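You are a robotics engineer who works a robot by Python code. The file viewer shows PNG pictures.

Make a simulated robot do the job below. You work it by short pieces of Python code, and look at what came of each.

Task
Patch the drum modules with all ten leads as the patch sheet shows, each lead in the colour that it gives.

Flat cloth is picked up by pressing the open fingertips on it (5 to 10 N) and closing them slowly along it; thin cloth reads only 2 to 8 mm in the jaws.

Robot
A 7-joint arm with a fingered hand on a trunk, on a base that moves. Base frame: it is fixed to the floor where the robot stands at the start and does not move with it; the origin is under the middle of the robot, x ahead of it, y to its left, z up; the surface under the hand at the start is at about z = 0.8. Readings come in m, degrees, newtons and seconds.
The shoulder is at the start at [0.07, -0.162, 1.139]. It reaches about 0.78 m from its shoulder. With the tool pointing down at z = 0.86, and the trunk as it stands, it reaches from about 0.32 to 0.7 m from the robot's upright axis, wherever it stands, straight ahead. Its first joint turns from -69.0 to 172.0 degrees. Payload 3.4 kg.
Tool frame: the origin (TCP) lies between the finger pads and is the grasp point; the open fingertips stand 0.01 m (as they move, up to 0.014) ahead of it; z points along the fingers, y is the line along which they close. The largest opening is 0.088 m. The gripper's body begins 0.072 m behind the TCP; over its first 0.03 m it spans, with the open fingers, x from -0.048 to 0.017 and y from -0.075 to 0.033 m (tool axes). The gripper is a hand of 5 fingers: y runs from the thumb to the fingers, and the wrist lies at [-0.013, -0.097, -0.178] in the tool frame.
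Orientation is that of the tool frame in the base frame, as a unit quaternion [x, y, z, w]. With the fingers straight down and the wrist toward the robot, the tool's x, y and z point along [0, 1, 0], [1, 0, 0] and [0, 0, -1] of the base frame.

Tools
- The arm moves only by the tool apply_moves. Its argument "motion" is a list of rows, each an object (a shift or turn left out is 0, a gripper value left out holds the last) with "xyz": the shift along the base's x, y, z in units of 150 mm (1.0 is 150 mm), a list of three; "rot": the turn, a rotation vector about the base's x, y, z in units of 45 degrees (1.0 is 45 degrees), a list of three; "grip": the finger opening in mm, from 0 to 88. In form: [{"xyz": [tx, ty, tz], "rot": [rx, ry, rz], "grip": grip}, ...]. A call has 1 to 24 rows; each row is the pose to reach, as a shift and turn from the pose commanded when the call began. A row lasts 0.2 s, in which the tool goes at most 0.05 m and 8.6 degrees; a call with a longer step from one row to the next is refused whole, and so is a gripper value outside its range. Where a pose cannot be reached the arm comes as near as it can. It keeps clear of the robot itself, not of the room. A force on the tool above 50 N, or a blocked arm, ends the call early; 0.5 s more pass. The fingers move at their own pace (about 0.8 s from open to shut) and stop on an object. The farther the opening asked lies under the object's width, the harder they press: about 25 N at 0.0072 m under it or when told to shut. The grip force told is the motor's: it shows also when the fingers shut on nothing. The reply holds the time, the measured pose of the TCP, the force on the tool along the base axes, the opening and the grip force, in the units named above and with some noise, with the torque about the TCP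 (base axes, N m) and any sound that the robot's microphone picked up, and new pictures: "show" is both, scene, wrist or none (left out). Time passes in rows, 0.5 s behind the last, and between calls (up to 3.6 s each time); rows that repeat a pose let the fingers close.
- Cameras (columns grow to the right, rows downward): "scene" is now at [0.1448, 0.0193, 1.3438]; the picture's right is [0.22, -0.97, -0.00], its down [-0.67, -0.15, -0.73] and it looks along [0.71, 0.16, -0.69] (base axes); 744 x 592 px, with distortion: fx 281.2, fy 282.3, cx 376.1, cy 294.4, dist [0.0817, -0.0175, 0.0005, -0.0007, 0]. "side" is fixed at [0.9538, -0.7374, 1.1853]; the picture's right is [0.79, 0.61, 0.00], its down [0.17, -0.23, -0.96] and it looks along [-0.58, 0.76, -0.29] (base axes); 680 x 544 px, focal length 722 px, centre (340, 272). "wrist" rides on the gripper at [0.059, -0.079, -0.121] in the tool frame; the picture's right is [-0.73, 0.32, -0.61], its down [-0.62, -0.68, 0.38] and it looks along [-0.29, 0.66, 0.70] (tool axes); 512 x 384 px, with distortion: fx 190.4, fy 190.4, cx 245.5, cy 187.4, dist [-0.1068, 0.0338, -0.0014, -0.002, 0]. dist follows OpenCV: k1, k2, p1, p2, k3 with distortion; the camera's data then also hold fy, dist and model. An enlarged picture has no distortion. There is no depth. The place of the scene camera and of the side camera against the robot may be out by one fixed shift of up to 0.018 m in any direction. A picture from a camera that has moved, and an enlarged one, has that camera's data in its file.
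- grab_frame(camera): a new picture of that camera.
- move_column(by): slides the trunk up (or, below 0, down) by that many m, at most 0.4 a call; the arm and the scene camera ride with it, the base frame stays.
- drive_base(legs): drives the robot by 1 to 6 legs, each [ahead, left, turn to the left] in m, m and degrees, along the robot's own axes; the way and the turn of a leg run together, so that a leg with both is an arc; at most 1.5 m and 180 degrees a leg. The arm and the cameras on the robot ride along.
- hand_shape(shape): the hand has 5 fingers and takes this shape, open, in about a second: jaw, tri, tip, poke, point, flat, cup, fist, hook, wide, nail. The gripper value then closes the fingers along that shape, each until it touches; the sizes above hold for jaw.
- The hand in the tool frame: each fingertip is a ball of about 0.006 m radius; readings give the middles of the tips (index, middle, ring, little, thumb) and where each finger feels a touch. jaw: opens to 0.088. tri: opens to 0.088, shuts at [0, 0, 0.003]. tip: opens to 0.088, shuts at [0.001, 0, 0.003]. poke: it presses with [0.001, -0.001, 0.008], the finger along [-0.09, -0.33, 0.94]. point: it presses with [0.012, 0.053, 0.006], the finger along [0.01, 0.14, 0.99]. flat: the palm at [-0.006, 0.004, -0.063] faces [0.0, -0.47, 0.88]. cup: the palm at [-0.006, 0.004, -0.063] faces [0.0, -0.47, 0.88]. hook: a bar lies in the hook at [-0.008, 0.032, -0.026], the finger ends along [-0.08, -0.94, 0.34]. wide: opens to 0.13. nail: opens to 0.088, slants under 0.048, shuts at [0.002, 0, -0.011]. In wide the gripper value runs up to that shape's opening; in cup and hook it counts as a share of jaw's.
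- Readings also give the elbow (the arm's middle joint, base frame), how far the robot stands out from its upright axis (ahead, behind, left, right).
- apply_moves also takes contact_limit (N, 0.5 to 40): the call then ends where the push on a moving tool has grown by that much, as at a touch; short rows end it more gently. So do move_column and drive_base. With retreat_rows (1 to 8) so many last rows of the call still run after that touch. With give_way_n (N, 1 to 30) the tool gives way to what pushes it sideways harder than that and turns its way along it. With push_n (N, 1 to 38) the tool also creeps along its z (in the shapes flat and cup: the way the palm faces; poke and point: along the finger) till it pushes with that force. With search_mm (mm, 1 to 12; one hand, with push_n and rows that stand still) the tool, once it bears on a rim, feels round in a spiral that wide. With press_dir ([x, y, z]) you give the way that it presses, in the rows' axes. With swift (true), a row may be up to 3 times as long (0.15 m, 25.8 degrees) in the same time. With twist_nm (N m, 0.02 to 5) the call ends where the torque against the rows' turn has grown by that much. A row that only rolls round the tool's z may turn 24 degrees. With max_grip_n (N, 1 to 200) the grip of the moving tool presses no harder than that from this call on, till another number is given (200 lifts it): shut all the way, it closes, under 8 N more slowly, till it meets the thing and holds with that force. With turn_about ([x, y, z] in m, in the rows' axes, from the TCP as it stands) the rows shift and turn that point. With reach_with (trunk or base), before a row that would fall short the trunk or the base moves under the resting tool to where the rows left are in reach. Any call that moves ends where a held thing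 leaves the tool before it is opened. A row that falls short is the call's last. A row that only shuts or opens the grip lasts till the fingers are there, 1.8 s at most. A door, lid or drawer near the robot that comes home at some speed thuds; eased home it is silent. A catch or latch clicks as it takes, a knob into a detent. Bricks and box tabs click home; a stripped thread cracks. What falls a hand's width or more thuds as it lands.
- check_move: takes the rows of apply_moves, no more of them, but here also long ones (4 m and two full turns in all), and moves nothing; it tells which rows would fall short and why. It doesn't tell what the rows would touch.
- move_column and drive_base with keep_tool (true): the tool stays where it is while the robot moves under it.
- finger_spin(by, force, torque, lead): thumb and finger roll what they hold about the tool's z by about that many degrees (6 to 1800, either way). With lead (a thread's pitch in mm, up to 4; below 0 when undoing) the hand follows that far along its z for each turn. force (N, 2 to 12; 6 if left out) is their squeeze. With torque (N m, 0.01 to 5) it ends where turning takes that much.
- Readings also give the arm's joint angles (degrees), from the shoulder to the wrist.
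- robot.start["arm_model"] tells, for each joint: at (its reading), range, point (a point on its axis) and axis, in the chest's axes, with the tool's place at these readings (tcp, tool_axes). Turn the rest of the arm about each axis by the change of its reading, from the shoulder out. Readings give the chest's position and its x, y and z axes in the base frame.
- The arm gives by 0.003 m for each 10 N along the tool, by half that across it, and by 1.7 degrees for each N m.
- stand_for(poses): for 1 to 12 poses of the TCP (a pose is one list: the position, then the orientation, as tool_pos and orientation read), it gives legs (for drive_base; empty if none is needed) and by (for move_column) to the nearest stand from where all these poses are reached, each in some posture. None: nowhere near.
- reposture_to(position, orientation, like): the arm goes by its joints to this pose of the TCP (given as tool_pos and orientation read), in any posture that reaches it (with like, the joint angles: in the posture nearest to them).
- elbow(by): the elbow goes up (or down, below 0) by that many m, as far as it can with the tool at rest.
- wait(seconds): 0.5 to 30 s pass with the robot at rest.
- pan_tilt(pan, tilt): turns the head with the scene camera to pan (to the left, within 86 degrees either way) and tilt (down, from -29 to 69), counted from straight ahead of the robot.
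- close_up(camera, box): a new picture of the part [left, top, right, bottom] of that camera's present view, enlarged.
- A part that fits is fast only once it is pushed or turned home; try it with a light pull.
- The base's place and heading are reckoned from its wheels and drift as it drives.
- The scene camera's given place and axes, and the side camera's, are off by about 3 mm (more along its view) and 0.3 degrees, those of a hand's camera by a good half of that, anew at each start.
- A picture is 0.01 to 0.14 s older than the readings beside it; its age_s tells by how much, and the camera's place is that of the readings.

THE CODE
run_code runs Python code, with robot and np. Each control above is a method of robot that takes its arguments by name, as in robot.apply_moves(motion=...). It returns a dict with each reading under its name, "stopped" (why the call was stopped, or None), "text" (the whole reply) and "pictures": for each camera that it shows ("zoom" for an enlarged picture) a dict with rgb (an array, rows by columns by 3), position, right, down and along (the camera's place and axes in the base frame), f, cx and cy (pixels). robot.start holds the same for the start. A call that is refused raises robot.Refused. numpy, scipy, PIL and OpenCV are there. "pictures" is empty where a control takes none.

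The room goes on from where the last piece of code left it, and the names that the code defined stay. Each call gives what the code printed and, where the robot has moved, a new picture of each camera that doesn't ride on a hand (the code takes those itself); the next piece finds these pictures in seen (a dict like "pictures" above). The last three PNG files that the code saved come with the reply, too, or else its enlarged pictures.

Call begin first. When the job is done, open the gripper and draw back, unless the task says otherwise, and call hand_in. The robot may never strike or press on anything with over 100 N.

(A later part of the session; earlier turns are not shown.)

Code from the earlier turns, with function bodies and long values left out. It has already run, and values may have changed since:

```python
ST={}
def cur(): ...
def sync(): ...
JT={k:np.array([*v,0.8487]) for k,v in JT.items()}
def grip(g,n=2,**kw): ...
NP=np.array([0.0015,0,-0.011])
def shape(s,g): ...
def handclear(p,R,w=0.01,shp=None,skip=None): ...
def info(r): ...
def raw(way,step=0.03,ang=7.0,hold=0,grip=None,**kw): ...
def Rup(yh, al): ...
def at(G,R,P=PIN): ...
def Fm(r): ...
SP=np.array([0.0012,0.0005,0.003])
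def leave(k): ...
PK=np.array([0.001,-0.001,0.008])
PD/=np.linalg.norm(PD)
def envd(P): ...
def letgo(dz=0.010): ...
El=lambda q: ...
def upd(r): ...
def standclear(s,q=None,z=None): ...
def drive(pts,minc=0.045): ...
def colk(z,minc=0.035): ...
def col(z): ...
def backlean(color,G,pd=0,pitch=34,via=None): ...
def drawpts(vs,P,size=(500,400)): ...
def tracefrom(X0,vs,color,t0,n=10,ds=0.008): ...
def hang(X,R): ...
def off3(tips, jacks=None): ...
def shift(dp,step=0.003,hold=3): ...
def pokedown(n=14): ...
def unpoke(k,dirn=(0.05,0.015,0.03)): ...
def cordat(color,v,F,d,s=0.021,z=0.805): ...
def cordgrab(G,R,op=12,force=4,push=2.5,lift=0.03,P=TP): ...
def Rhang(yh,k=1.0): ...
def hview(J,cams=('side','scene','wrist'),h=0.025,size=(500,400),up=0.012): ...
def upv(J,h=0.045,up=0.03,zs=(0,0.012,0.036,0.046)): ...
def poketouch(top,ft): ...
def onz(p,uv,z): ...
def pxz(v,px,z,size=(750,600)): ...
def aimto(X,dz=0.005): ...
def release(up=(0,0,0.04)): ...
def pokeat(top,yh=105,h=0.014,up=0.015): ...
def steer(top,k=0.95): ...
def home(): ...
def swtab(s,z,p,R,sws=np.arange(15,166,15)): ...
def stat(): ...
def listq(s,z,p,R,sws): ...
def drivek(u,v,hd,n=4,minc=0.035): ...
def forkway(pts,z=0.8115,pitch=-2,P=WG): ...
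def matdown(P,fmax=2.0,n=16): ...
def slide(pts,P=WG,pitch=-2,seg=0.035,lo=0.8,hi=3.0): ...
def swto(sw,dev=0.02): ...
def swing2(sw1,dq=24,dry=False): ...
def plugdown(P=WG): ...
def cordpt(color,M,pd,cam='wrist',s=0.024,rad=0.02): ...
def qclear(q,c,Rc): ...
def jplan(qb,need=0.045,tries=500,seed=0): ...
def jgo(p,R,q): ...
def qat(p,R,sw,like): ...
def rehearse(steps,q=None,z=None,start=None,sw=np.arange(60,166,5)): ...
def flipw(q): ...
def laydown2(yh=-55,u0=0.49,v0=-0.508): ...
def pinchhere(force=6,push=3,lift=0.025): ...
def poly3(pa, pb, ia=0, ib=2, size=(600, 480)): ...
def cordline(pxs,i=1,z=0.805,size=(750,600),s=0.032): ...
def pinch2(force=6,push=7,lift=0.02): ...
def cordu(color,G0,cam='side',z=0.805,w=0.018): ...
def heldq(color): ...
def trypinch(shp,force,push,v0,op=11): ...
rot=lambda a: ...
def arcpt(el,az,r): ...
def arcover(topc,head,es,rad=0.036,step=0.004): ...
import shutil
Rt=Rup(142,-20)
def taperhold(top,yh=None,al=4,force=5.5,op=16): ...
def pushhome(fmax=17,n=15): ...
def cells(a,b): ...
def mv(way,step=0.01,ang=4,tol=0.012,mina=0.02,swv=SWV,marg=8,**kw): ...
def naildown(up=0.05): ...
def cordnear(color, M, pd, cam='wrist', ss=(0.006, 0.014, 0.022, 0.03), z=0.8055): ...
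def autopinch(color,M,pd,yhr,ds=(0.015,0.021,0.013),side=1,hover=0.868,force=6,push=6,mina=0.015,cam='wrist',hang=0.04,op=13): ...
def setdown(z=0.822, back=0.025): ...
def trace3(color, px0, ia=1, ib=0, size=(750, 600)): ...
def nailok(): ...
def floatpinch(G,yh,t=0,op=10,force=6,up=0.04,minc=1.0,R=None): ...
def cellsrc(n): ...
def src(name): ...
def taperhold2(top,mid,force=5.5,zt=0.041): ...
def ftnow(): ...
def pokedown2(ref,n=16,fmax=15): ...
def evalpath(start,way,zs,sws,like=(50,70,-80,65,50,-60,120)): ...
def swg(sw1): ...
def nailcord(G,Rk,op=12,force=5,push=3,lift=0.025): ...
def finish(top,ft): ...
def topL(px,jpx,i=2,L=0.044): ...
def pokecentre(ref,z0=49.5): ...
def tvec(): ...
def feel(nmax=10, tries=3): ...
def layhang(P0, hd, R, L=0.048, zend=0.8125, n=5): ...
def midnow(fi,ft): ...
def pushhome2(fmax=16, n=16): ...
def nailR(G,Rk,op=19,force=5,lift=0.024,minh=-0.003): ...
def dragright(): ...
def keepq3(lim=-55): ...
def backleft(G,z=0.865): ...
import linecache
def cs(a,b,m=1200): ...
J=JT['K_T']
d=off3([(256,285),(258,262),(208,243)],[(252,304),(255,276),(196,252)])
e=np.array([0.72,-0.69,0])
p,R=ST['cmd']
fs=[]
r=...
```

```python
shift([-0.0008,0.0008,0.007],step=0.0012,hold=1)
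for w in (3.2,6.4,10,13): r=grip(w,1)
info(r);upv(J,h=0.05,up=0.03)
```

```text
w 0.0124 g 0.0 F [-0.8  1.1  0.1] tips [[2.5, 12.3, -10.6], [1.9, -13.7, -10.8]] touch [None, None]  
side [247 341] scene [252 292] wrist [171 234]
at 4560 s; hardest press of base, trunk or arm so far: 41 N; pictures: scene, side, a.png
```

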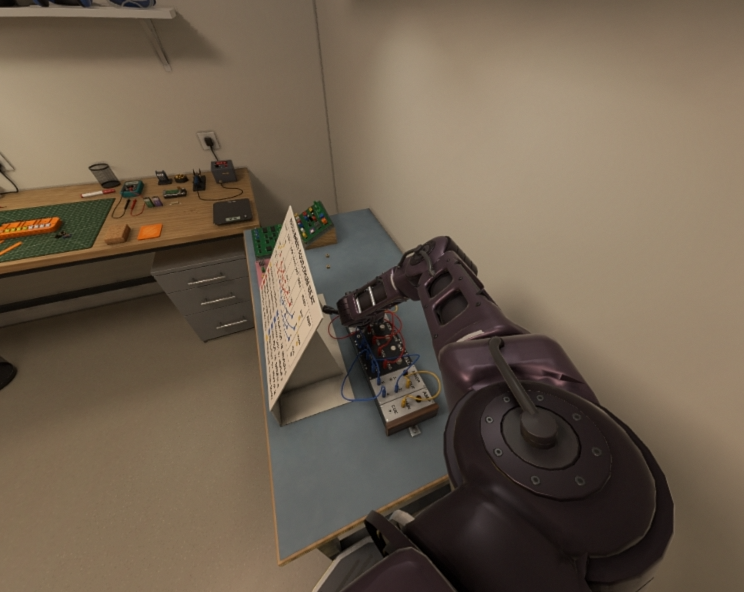

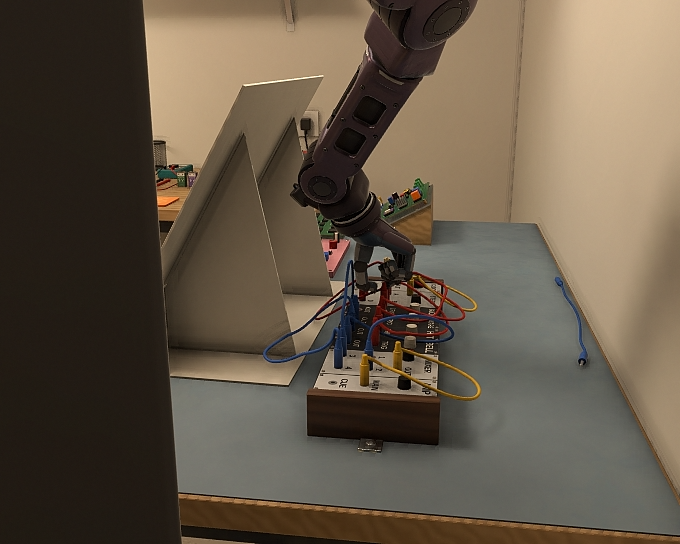

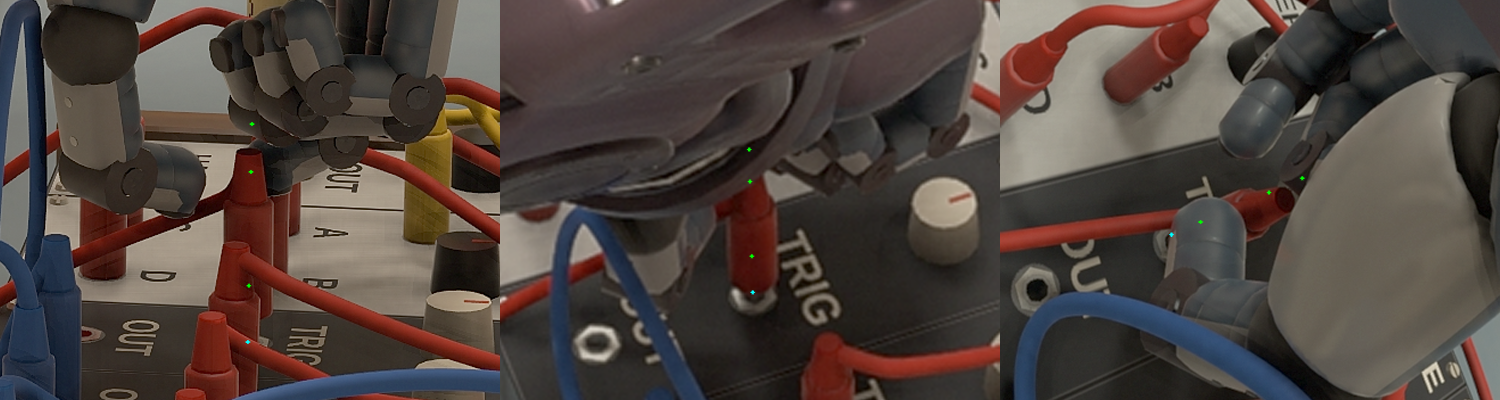

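```python
p,R=ST['cmd'];r=raw([(p+[0.0015,0.001,0.014],R)],step=0.002,hold=0,contact_limit=2.5);info(r);r=shift([0.008,0.004,0.05],step=0.006,hold=1);info(r)
shape('tri',15);R_=Rup(84,0)
mv([at(J+[0.004,0,0.105],Rup(65,0),SP),at(J+[0,-0.003,0.095],R_,SP),at(J+[0,-0.003,0.06],R_,SP)],step=0.006,hold=3,contact_limit=3,swv=np.arange(80,125,5));stat();info(ST['r']);upv(J,h=0.042,up=0.034,zs=(0,0.031,0.041))
```

```text
w 0.0132 g 0.0 F [ 0.5 -0.8 -0.3] tips [[1.9, 13.1, -11.4], [1.9, -13.7, -10.8]] touch [None, None]  
w 0.0132 g 0.0 F [-0.2 -0.3 -0.4] tips [[1.9, 13.1, -11.4], [1.9, -13.7, -10.8]] touch [None, None]  
z 1.330 sw 125 clear [0.108 0.07 ] [75, 65, -122, 84, 29, -34, 99] [ 0.4   -0.178  0.911]
w 0.0154 g 0.1 F [-0.2 -0.3  0.1] tips [[6.9, 13.5, 2.8], [-6.9, 13.8, 2.9], [-0.1, -13.9, 2.1]] touch [None, None, None]  
side [246 391] scene [253 324] wrist [158 241]
at 4572 s; hardest press of base, trunk or arm so far: 41 N; pictures: scene, side, a.png
```

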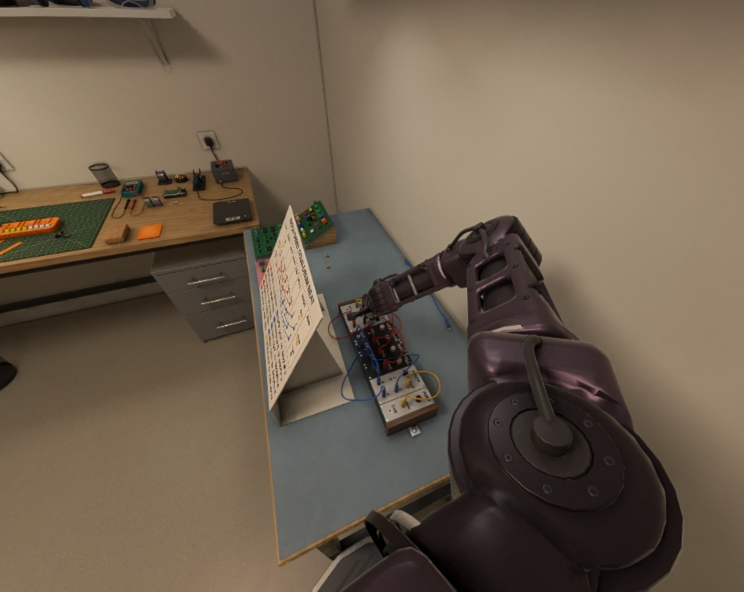

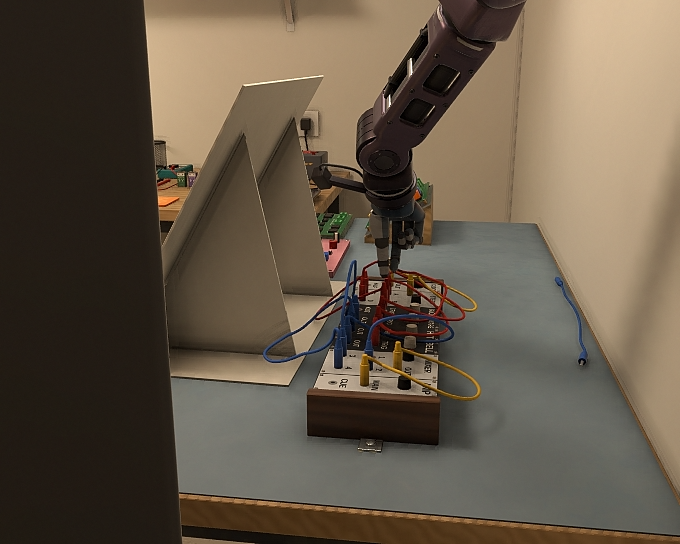

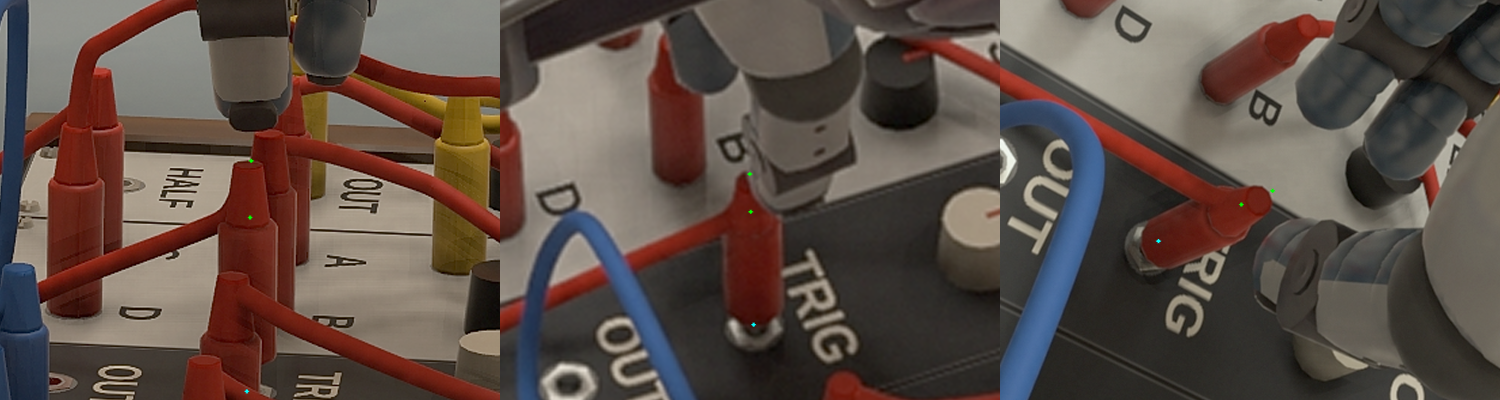

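```python
jk=[(248,392),(254,328),(152,250)]
top=off3([(248,165),(249,182),(258,198)],jk)
fi=off3([None,(205,62),(330,95)],jk);ft=off3([(252,98),(290,172),(290,252)],jk);fm=off3([(328,52),None,(397,145)],jk)
r=ST['r'];p,R=cur();tp=np.array(r['fingertips']);print([((f-(p+R@tp[i]-J))*1e3).round(1) for f,i in ((fi,0),(fm,1),(ft,4))])
mid=midnow(fi,ft);d=np.r_[top[:2]*0.92,top[2]-0.004]-mid;print(d*1e3)
assert np.abs(d[:2]).max()<0.008 and -0.03<d[2]<-0.01
p,R=ST['cmd'];r=raw([(p+[d[0],d[1],0],R),(p+d,R)],step=0.002,hold=2,contact_limit=3);info(r);upv(J,h=0.036,up=0.03,zs=(0,0.031,0.041))
```

```text
tip - jack [-0.7 -0.1 40.2] [0.1 0.4 0.4]
tip - jack [-2.7 13.5 56.8] [0.2 0.2]
tip - jack [  1.  -12.7  55.6] [0.4 1.4 1.3]
tip - jack [11.5 12.  57.1] [0. 0.]
[array([ 1.7,  3.4, -2.9]), array([ 2.2,  3.1, -2.5]), array([ 1.4,  5.3, -4.8])]
err [ 1.6  4.3 -3.9]
[ -2.7436   0.0675 -19.4176]
w 0.0154 g 0.0 F [-0.7  0.3  0.4] tips [[6.9, 13.5, 2.8], [-6.9, 13.8, 2.9], [-0.1, -13.9, 2.1]] touch [None, None, None]  
side [246 396] scene [253 328] wrist [146 244]
at 4575 s; hardest press of base, trunk or arm so far: 41 N; pictures: scene, side, a.png
```

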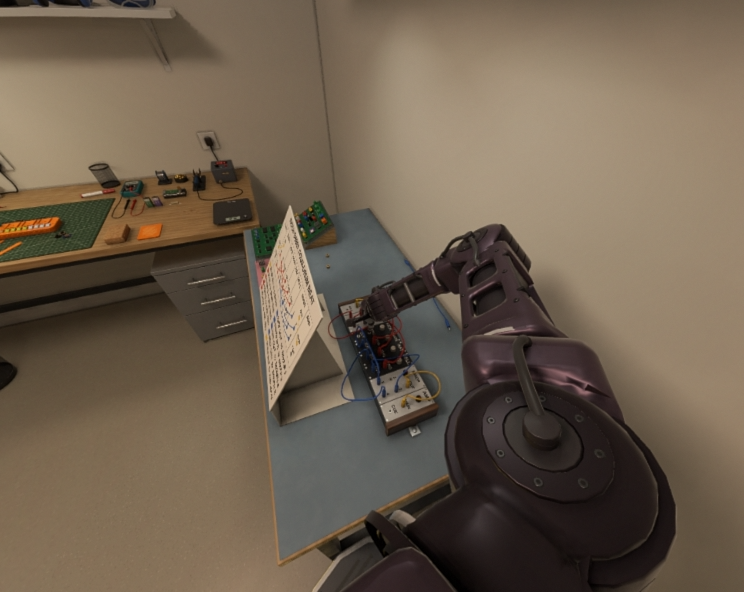

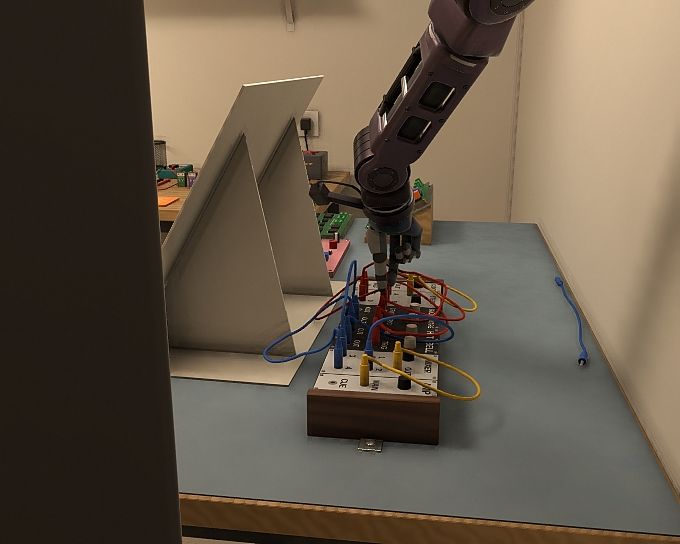

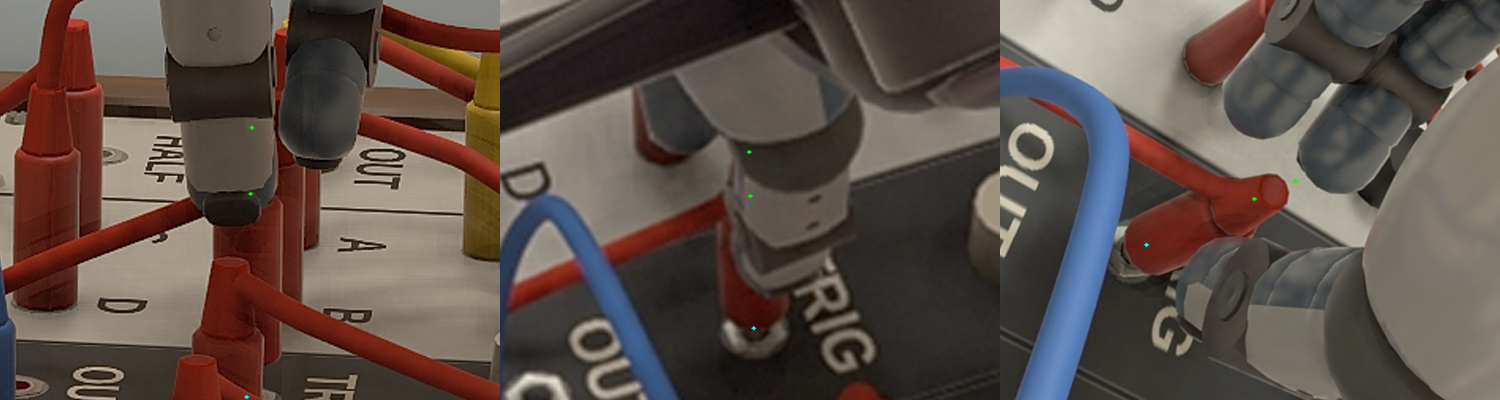

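```python
r=grip(0,8,max_grip_n=5.5);info(r);t=r.get('touch') or [None]*5
s=False
if t[4] is not None:
    r=shift([-top[0]*0.92,-top[1]*0.92,0.0003],step=0.0012,hold=2);info(r)
    s=pushhome2();print(s)
if s:
    sync();shift([0,0,0.004],hold=0);leave('K_T');r=shift([0.004,0.0,0.045],step=0.008,hold=1);info(r)
    hview(J,h=0.06,up=0.02)
else: upv(J,h=0.035,up=0.022,zs=(0,0.024,0.034))
```

```text
w 0.0000 g 3.5 F [-0.3 -1.1  0.8] tips [[6.4, -3.3, 1.1], [-8.3, -0.4, 1.9], [-0.5, -4.0, 2.7]] touch [None, None, None]  
side [247 348] scene [252 296] wrist [172 234]
at 4577 s; hardest press of base, trunk or arm so far: 41 N; pictures: scene, side, a.png
```

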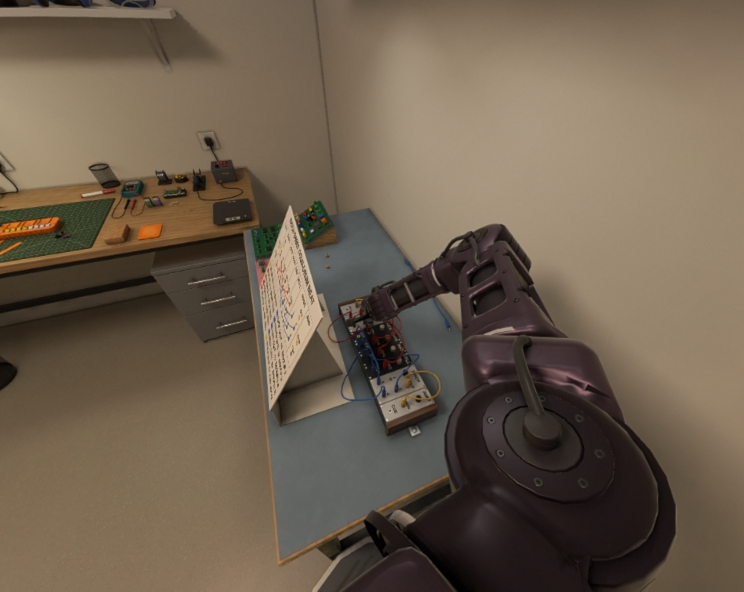

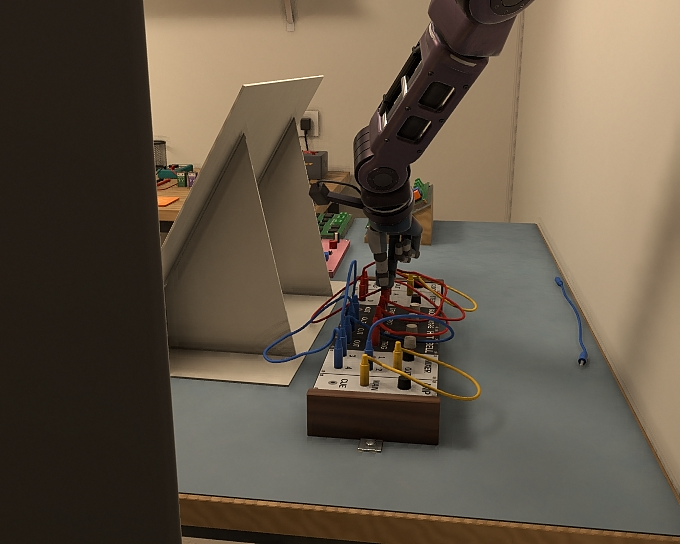

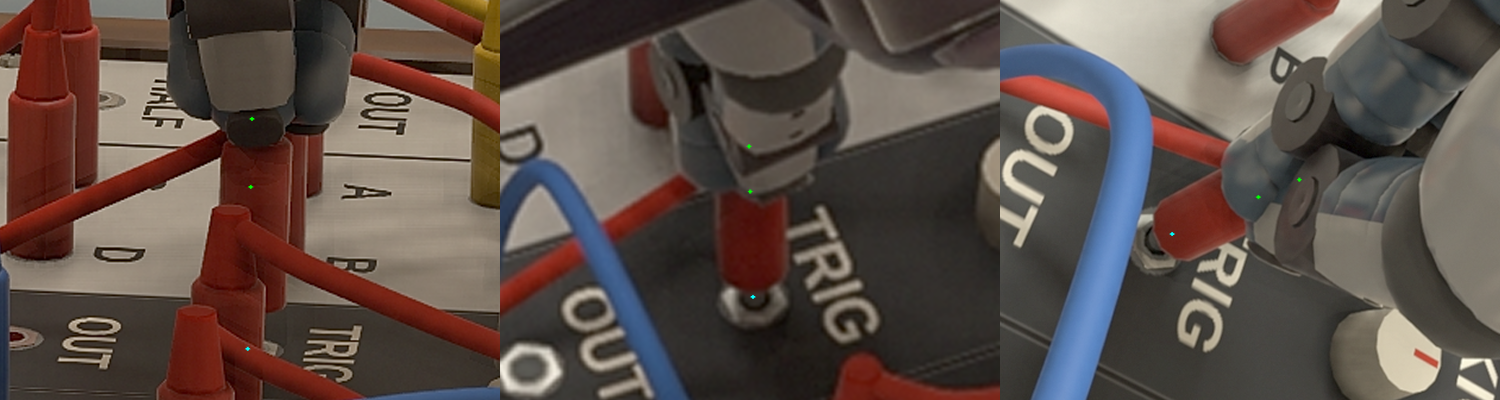

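```python
p,R=ST['cmd'];r=raw([(p+[0,-0.001,0.016],R)],step=0.0015,hold=1,contact_limit=2.5);info(r)
r=grip(15,4);info(r);upv(J,h=0.042,up=0.034,zs=(0,0.031,0.041))
```

```text
w 0.0000 g 5.1 F [ 0.  -0.4  0.1] tips [[6.4, 1.8, 3.1], [-8.1, 0.9, 3.7], [0.6, -1.6, 0.9]] touch [None, None, None]  
w 0.0138 g 0.0 F [ 0.6 -0.6  0.2] tips [[7.9, 13.5, 4.2], [-7.1, 13.3, 3.7], [0.1, -14.1, 1.4]] touch [None, None, None]  
side [246 391] scene [253 324] wrist [154 241]
at 4582 s; hardest press of base, trunk or arm so far: 41 N; pictures: scene, side, a.png
```

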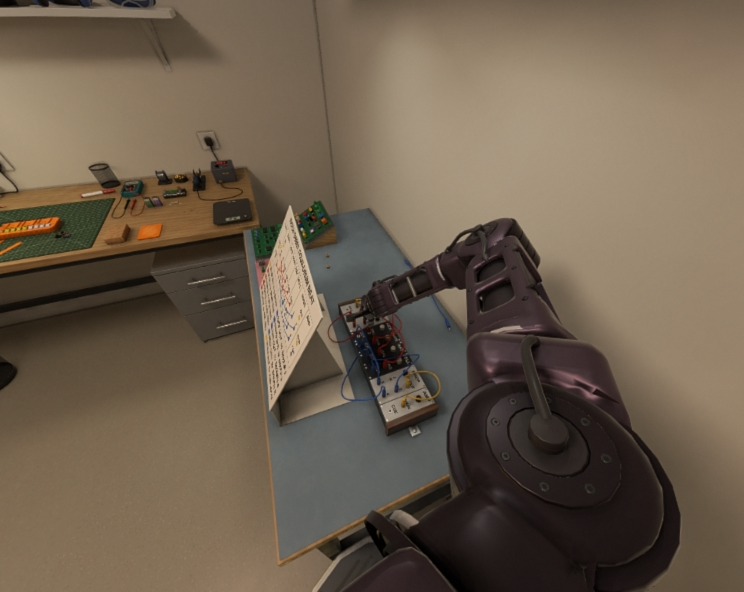

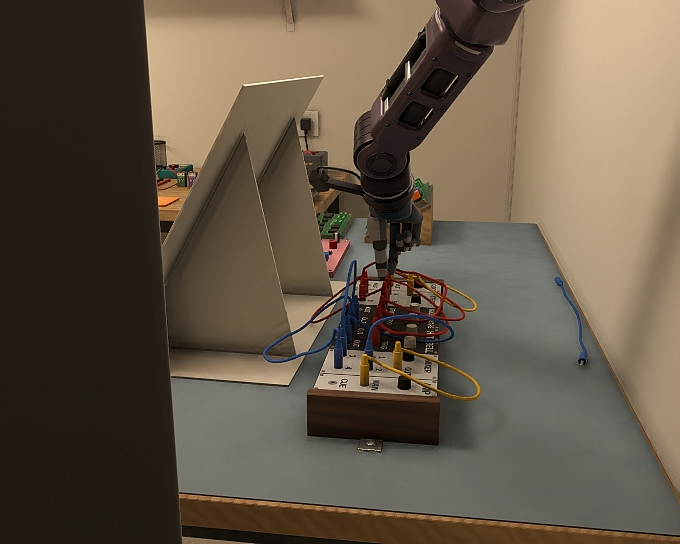

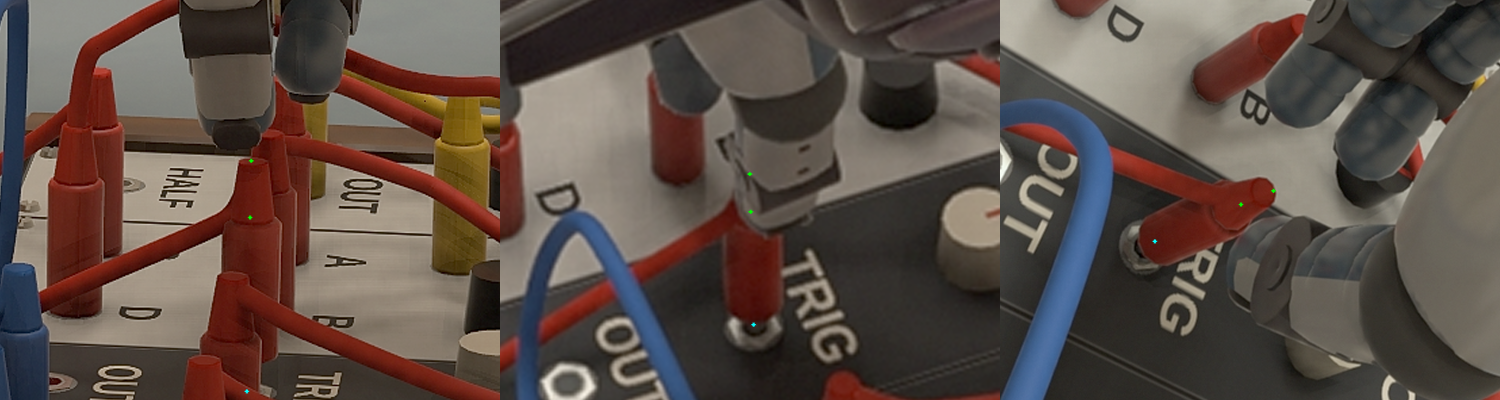

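```python
jk=[(248,392),(254,328),(146,248)]
top=off3([(253,162),None,(262,190)],jk)
p,R=cur();mid=p+R@np.array([0.0004,-0.0005,0.003])-J+np.array([0.0016,0.0036,-0.0030]);d=np.r_[top[:2]*0.85,top[2]-0.0068]-mid;print(d*1e3)
assert np.abs(d[:2]).max()<0.008 and -0.03<d[2]<-0.01
p,R=ST['cmd'];r=raw([(p+[d[0],d[1],0],R),(p+d,R)],step=0.002,hold=2,contact_limit=3,grip=16);info(r)
r=grip(0,9,max_grip_n=4.2);info(r);t=r.get('touch') or [None]*5
s=False
if t[4] is not None and (t[0] is not None or t[1] is not None):
    r=shift([-top[0]*0.85,-top[1]*0.85,0.0003],step=0.0012,hold=2);info(r)
    s=pushhome2();print(s)
upv(J,h=0.035,up=0.022,zs=(0,0.024,0.034))
```

```text
tip - jack [-0.2  1.4 40.3] [0.3 0.3]
[  0.3641   2.3703 -20.6421]
w 0.0161 g 0.0 F [ 0.9 -0.1  0.5] tips [[8.6, 13.8, 4.7], [-7.9, 13.7, 3.7], [0.1, -14.1, 1.4]] touch [None, None, None]  
w 0.0000 g 3.9 F [0.3 0.1 0.8] tips [[8.2, 1.1, 2.8], [-8.3, 6.1, 3.1], [-0.2, -7.0, 3.4]] touch [[3.0, 0.9, 3.7], [-3.6, 4.5, 7.6], [-0.1, -2.3, 3.5]]  
w 0.0000 g 4.5 F [ 0.2 -0.4  0.1] tips [[8.2, 1.1, 2.8], [-8.3, 6.1, 3.1], [-0.2, -7.0, 3.4]] touch [[2.9, 1.2, 4.0], [-4.1, 4.4, 7.4], [-0.3, -1.9, 4.5]]  
h 35.4 F [-0.   0.2  1.4]  | h 34.8 F [-0.1  0.2  3.8]  | h 32.6 F [ 0.1 -0.4  6.1]  | h 33.2 F [ 0.6 -0.6  6.8]  | h 33.8 F [-0.2 -0.9  8.5]  | h 30.3 F [-0.5 -1.   8.6] snap | h 28.3 F [-0.6 -0.8  7.6]  | h 27.9 F [ 0.3 -0.1 11.3]  | 
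w 0.0000 g 4.9 F [ 0.8 -0.4 10.9] tips [[8.2, 1.1, 2.8], [-8.3, 6.1, 3.1], [0.1, -7.6, 1.5]] touch [[4.3, 1.7, 5.5], [-3.6, 2.4, 7.3], [-0.9, -3.4, 4.2]]  
True
side [247 348] scene [252 296] wrist [168 236]
at 4596 s; hardest press of base, trunk or arm so far: 41 N; pictures: scene, side, a.png
```

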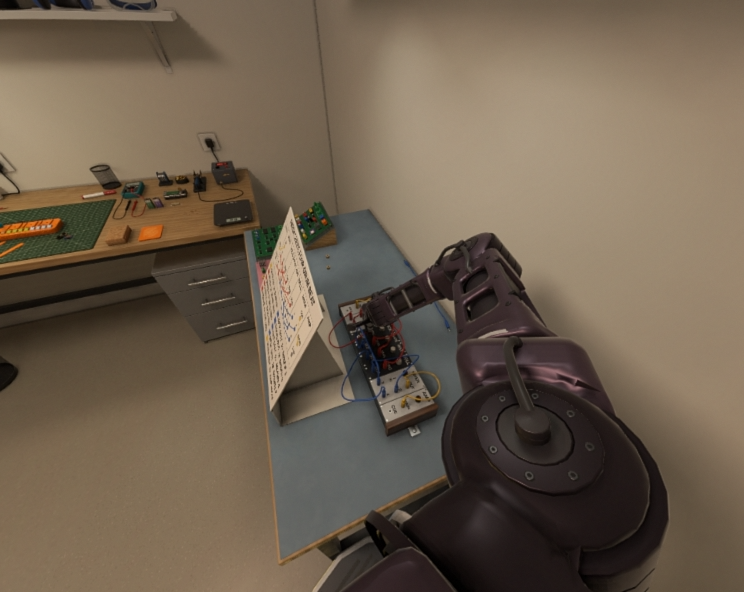

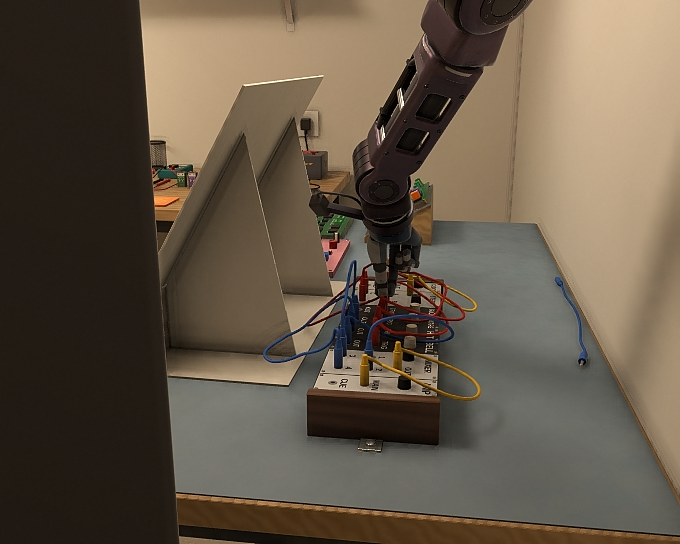

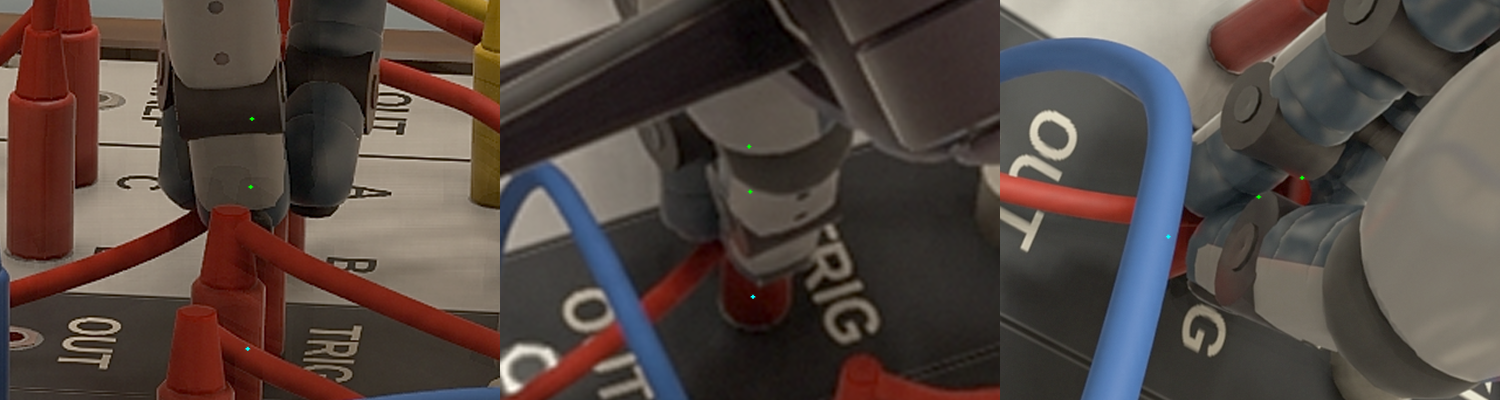

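```python
sync();shift([0,0,0.004],hold=0);leave('K_T');r=shift([0.008,0.0,0.05],step=0.008,hold=1);info(r)
mv([at([0.47,-0.19,0.99],Rup(80,0),SP)],step=0.012,swv=np.arange(100,135,5));stat()
hview(JT['K_O'],h=0.07,up=0.02);shutil.copy('a.png','b.png')
hview(JT['M1'],h=0.07,up=0.02,cams=('side','scene'))
```

```text
w 0.0165 g 0.1 F [ 0.6 -0.7  0.6] tips [[7.6, 13.1, 2.5], [-6.9, 13.5, 3.3], [-0.5, -15.1, 2.7]] touch [None, None, None]  
w 0.0165 g 0.1 F [-0.9 -0.6  0.6] tips [[7.6, 13.1, 2.5], [-6.9, 13.5, 3.3], [-0.5, -15.1, 2.7]] touch [None, None, None]  
w 0.0165 g 0.0 F [-0.1  0.3  0. ] tips [[7.6, 13.1, 2.5], [-6.9, 13.5, 3.3], [-0.5, -15.1, 2.7]] touch [None, None, None]  
z 1.336 sw 116 clear [0.071 0.124] [86, 82, -120, 93, 42, -38, 78] [ 0.472 -0.191  0.99 ]
side [249 267] scene [253 243] wrist [246 223] 
side [249 266] scene [247 235]
at 4604 s; hardest press of base, trunk or arm so far: 41 N; pictures: scene, side, b.png, a.png
```

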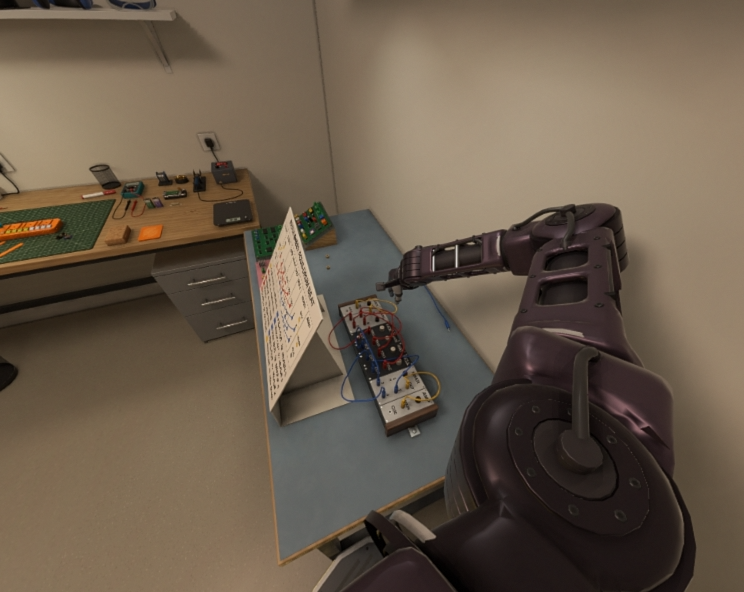

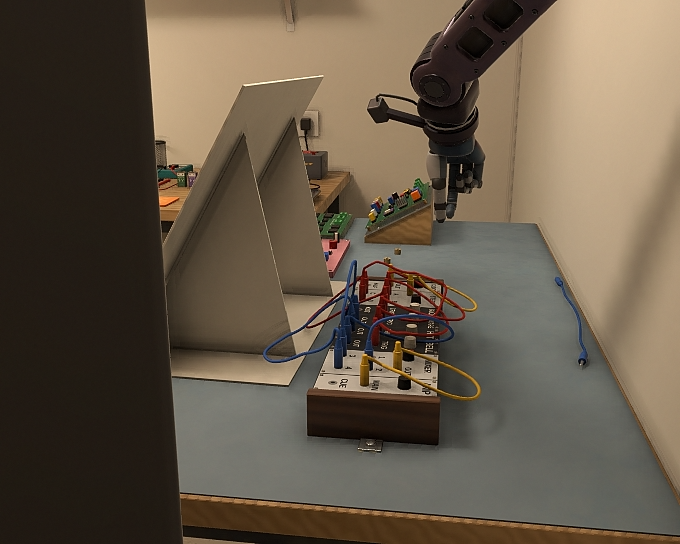

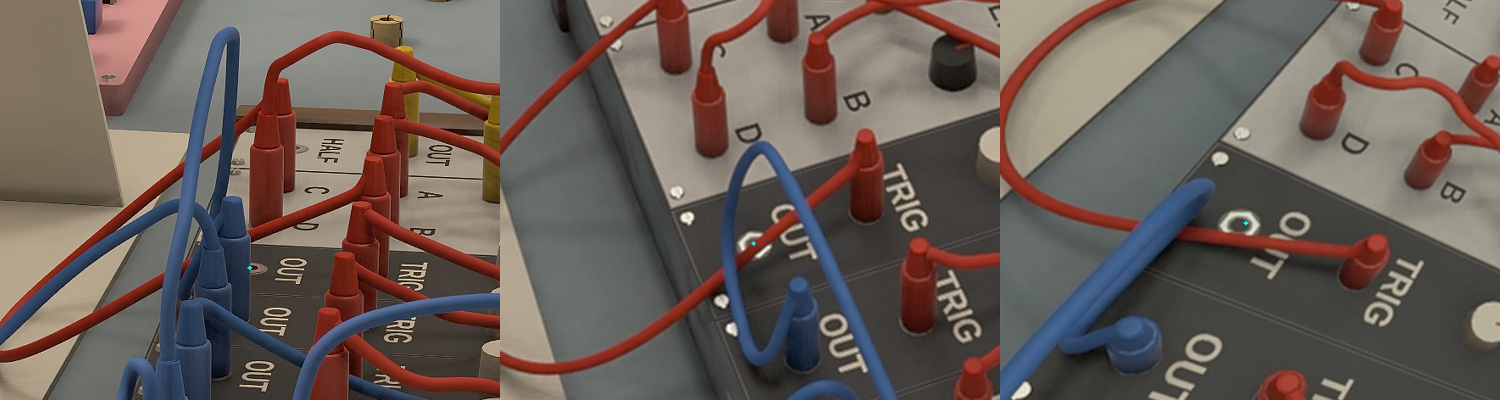

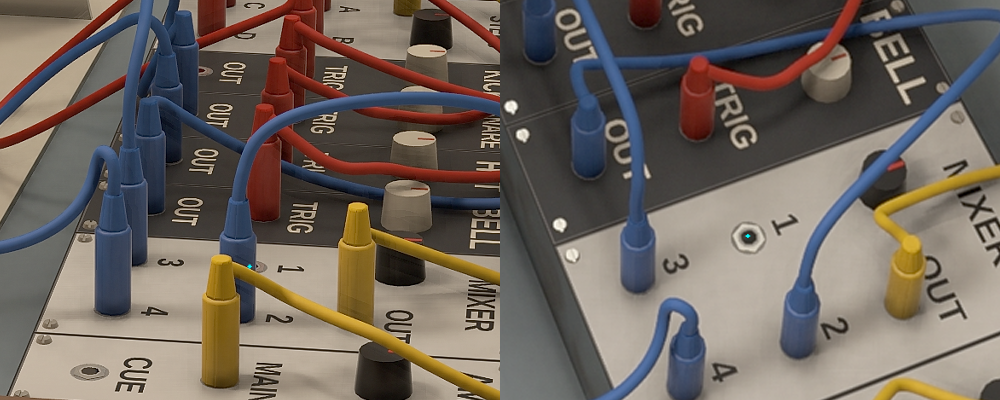

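```python
import re
hits=[int(k[4:]) for k in linecache.cache if k.startswith('code') and 'JG' in ''.join(linecache.cache[k][2])]
print(hits)
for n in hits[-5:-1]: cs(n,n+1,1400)
src('handclear');print(Rt);
hits=[int(k[4:]) for k in linecache.cache if k.startswith('code') and re.search(r'Rt\s*=|def Rt',''.join(linecache.cache[k][2]))]
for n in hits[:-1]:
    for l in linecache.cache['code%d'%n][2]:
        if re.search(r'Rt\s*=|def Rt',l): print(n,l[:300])
```

```text
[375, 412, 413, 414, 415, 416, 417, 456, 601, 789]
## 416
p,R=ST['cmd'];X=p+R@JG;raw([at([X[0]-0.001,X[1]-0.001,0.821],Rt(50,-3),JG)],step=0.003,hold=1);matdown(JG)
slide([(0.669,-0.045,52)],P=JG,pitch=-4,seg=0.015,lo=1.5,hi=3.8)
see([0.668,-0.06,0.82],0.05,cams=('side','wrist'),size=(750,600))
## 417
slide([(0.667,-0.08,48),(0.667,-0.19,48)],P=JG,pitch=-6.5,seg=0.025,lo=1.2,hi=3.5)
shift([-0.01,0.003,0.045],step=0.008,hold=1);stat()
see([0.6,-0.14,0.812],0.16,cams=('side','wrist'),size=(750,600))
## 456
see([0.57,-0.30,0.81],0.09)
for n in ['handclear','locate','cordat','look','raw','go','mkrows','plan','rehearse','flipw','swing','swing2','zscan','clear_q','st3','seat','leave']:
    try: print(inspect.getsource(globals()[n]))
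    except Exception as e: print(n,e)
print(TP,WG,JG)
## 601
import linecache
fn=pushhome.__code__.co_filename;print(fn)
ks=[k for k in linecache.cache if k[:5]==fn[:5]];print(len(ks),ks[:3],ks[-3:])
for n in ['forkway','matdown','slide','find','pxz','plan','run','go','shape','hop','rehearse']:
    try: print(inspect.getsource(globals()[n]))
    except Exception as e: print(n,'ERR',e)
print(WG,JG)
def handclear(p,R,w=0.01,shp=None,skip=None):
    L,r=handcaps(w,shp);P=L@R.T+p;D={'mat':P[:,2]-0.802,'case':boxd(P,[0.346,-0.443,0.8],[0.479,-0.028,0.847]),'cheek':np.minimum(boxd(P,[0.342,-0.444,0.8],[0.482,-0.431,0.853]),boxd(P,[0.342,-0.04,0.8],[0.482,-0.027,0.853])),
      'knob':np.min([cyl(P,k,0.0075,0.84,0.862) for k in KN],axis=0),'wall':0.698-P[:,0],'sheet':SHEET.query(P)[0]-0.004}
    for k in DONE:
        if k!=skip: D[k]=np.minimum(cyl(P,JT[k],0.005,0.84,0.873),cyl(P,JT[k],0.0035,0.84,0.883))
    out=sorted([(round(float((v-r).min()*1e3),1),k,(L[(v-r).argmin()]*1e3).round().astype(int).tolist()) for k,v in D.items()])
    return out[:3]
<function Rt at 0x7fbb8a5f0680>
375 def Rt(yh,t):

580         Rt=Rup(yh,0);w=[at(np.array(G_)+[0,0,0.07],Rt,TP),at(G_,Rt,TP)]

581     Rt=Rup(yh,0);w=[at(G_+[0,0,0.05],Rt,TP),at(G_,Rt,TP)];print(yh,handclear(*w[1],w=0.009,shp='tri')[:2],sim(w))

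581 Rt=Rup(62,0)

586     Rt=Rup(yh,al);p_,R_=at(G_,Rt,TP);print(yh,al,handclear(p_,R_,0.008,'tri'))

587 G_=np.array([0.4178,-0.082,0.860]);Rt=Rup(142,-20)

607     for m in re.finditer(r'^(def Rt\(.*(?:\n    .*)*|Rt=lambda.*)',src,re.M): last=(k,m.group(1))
at 4604 s; hardest press of base, trunk or arm so far: 41 N; pictures: none, as the robot has not moved
```

```python
J=JT['K_O'];hview(J,h=0.07,up=0.02)
jk=[(250,268),(253,245),(240,224)]
off3([(228,35),(260,146),(210,186)],jk)
off3([(290,213),(290,218),(270,240)],jk)
for q in [(150,235),(200,238),(250,242),(300,247)]:
    print(q,[ (off3([None,None,q],jk) if False else None) for _ in ()],end=' ')
v,A,im=ST['av'][2];un=lambda q:np.linalg.solve(A[:,:2],np.array(q,float)-A[:,2])
src('pokeat');src('handcaps');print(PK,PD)
```

```text
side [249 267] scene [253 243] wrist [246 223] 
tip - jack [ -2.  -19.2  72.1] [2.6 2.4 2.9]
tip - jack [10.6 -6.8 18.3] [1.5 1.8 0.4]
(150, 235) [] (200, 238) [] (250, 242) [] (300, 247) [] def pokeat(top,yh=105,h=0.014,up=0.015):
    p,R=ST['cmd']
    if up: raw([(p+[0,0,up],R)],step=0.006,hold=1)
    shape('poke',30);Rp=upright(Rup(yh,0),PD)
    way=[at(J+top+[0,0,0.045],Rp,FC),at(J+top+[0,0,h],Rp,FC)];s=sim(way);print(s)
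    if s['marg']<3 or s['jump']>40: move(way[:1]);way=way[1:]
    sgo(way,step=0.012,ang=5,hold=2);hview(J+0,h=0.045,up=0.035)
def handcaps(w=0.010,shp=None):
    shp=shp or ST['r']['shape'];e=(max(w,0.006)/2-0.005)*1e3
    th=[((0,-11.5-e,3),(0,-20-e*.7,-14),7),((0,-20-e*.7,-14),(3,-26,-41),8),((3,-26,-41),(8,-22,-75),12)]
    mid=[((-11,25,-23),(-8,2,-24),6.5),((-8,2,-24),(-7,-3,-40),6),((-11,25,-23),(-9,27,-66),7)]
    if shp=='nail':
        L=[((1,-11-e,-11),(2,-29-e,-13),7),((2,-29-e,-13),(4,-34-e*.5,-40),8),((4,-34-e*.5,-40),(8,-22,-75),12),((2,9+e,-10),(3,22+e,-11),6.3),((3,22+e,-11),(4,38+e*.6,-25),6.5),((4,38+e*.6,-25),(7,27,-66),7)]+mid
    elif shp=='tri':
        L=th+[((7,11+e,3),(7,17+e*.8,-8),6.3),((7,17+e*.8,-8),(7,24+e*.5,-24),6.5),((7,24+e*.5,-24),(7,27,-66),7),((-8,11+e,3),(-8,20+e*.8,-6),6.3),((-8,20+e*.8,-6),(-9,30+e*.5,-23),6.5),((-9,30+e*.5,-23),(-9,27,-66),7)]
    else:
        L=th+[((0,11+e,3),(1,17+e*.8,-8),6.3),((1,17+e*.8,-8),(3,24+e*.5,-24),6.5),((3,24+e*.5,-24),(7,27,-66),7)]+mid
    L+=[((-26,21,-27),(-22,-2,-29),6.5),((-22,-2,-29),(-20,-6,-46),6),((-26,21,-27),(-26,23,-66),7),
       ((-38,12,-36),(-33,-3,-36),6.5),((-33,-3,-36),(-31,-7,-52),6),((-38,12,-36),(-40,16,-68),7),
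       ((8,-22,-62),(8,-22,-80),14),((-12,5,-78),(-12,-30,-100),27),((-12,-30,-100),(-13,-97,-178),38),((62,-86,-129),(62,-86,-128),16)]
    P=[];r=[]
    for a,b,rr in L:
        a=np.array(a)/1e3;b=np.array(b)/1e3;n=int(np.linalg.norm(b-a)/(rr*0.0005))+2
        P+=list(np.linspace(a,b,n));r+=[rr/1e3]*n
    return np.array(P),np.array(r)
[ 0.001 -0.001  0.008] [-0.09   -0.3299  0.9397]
at 4604 s; hardest press of base, trunk or arm so far: 41 N; pictures: a.png
```

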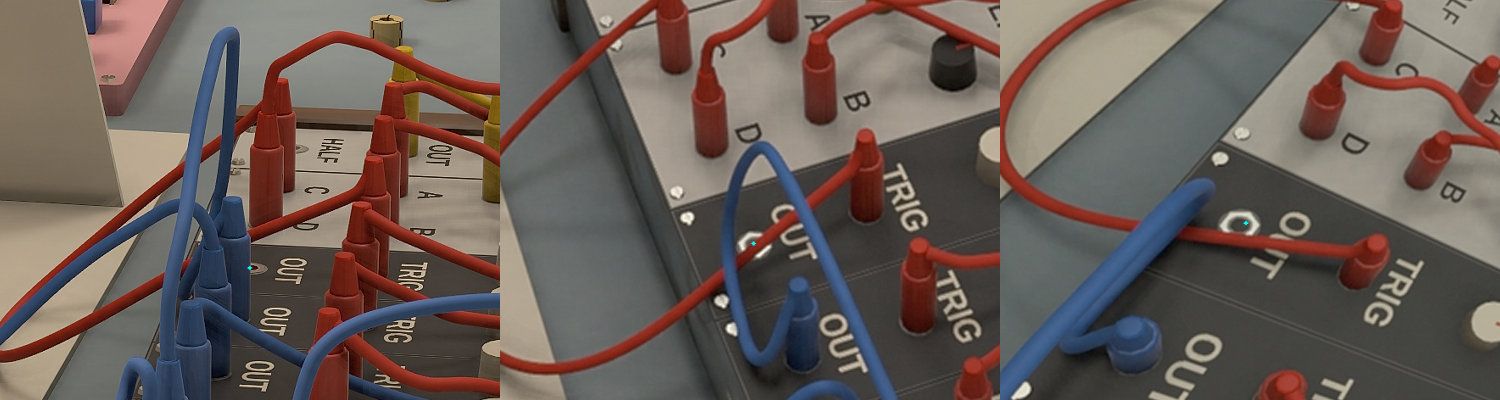

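```python
ER=np.array([0.0016,0.0036,-0.003]);TC=np.array([0,0,0.003])
for yh,al in ((120,-12),(135,-12),(145,-15),(135,-20)):
    R_=Rup(yh,al);print(yh,al)
    for G_ in ([0.366,-0.160,0.863],[0.366,-0.186,0.862],[0.382,-0.205,0.905],[0.33,-0.205,0.895]):
        print('   ',G_,handclear(*at(G_,R_,TC),0.0,'tri'))
R_=Rup(135,-15)
W=[at([0.42,-0.17,0.975],Rup(110,-8),TC),at(np.array([0.366,-0.158,0.95])-ER,R_,TC),at(np.array([0.366,-0.160,0.863])-ER,R_,TC)]
rehearse([W,[at(np.array([0.366,-0.186,0.862])-ER,R_,TC)],[at([0.382,-0.205,0.905],R_,TC),at([0.33,-0.205,0.895],R_,TC)]],sw=np.arange(70,125,5))
```

```text
120 -12
    [0.366, -0.16, 0.863] [(-5.1, 'D', [-8, 18, -6]), (8.2, 'case', [7, 9, 3]), (15.0, 'K_T', [0, -19, -14])]
    [0.366, -0.186, 0.862] [(-0.6, 'S_O', [1, -20, -21]), (7.2, 'case', [7, 9, 3]), (15.8, 'K_T', [-22, -2, -29])]
    [0.382, -0.205, 0.905] [(16.7, 'S_T', [0, -10, 3]), (17.6, 'S_O', [7, 9, 3]), (25.2, 'K_T', [-8, 9, 3])]
    [0.33, -0.205, 0.895] [(22.4, 'S_O', [0, -10, 3]), (41.5, 'H_O', [0, -19, -14]), (41.8, 'sheet', [-12, -30, -100])]
135 -12
    [0.366, -0.16, 0.863] [(-0.9, 'D', [-8, 17, -4]), (8.2, 'case', [7, 9, 3]), (10.6, 'K_T', [0, -19, -14])]
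    [0.366, -0.186, 0.862] [(4.2, 'S_O', [1, -20, -21]), (7.2, 'case', [7, 9, 3]), (13.5, 'S_T', [1, -20, -21])]
    [0.382, -0.205, 0.905] [(16.2, 'S_T', [0, -10, 3]), (16.3, 'S_O', [7, 9, 3]), (26.4, 'K_T', [-8, 9, 3])]
    [0.33, -0.205, 0.895] [(20.7, 'S_O', [0, -10, 3]), (40.7, 'H_O', [0, -19, -14]), (41.9, 'case', [0, -10, 3])]
145 -15
    [0.366, -0.16, 0.863] [(1.6, 'D', [-8, 11, 1]), (7.9, 'case', [7, 9, 3]), (8.6, 'K_T', [0, -19, -14])]
    [0.366, -0.186, 0.862] [(6.5, 'S_O', [1, -21, -24]), (6.9, 'case', [7, 9, 3]), (11.7, 'S_T', [1, -21, -24])]
    [0.382, -0.205, 0.905] [(15.3, 'S_O', [7, 9, 3]), (16.0, 'S_T', [0, -10, 3]), (28.0, 'K_T', [-8, 9, 3])]
    [0.33, -0.205, 0.895] [(19.9, 'S_O', [0, -10, 3]), (34.9, 'sheet', [7, 27, -66]), (40.6, 'H_O', [0, -19, -14])]
135 -20
    [0.366, -0.16, 0.863] [(0.2, 'D', [-8, 15, -2]), (7.3, 'case', [7, 9, 3]), (12.1, 'K_T', [0, -19, -14])]
    [0.366, -0.186, 0.862] [(0.5, 'S_O', [1, -21, -24]), (6.3, 'case', [7, 9, 3]), (14.2, 'S_T', [0, -19, -14])]
    [0.382, -0.205, 0.905] [(15.6, 'S_O', [7, 9, 3]), (16.2, 'S_T', [0, -10, 3]), (27.4, 'K_T', [-8, 9, 3])]
    [0.33, -0.205, 0.895] [(20.7, 'S_O', [0, -10, 3]), (32.9, 'sheet', [-12, 5, -78]), (40.1, 'H_O', [0, -19, -14])]
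  sim {'q': array([  61.,   58., -112.,   66.,   31.,   -6.,   46.]), 'arm': 0.077, 'hand': 0.057, 'marg': 15, 'err': 0.0, 'jump': 9, 'sw': 126} 
  plan {'ok': True, 'cost': 1.3, 'arm': 0.082, 'hand': 0.057, 'self': 0.174, 'marg': 18, 'jump': 12, 'q0': array([  92.,   79., -129.,   91.,   42.,  -32.,   73.]), 'q1': array([  56.,   58., -102.,   66.,   49.,   -8.,   23.])}
  sim {'q': array([  54.,   62., -101.,   74.,   24.,  -11.,   47.]), 'arm': 0.12, 'hand': 0.056, 'marg': 46, 'err': 0.0, 'jump': 11, 'sw': 120} 
  plan {'ok': True, 'cost': 0.3, 'arm': 0.138, 'hand': 0.056, 'self': 0.178, 'marg': 46, 'jump': 11, 'q0': array([  54.,   62., -101.,   74.,   24.,  -11.,   46.]), 'q1': array([  54.,   62., -101.,   74.,   24.,  -11.,   46.])}
  sim {'q': array([  57.,   64., -101.,   87.,   23.,  -22.,   48.]), 'arm': 0.093, 'hand': 0.037, 'marg': 42, 'err': 0.0, 'jump': 6, 'sw': 115} 
  plan {'ok': True, 'cost': 0.3, 'arm': 0.107, 'hand': 0.037, 'self': 0.182, 'marg': 44, 'jump': 7, 'q0': array([  56.,   66., -102.,   80.,   26.,  -13.,   45.]), 'q1': array([ 50.,  65., -90.,  87.,  28., -23.,  39.])}
at 4604 s; hardest press of base, trunk or arm so far: 41 N; pictures: none, as the robot has not moved
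```

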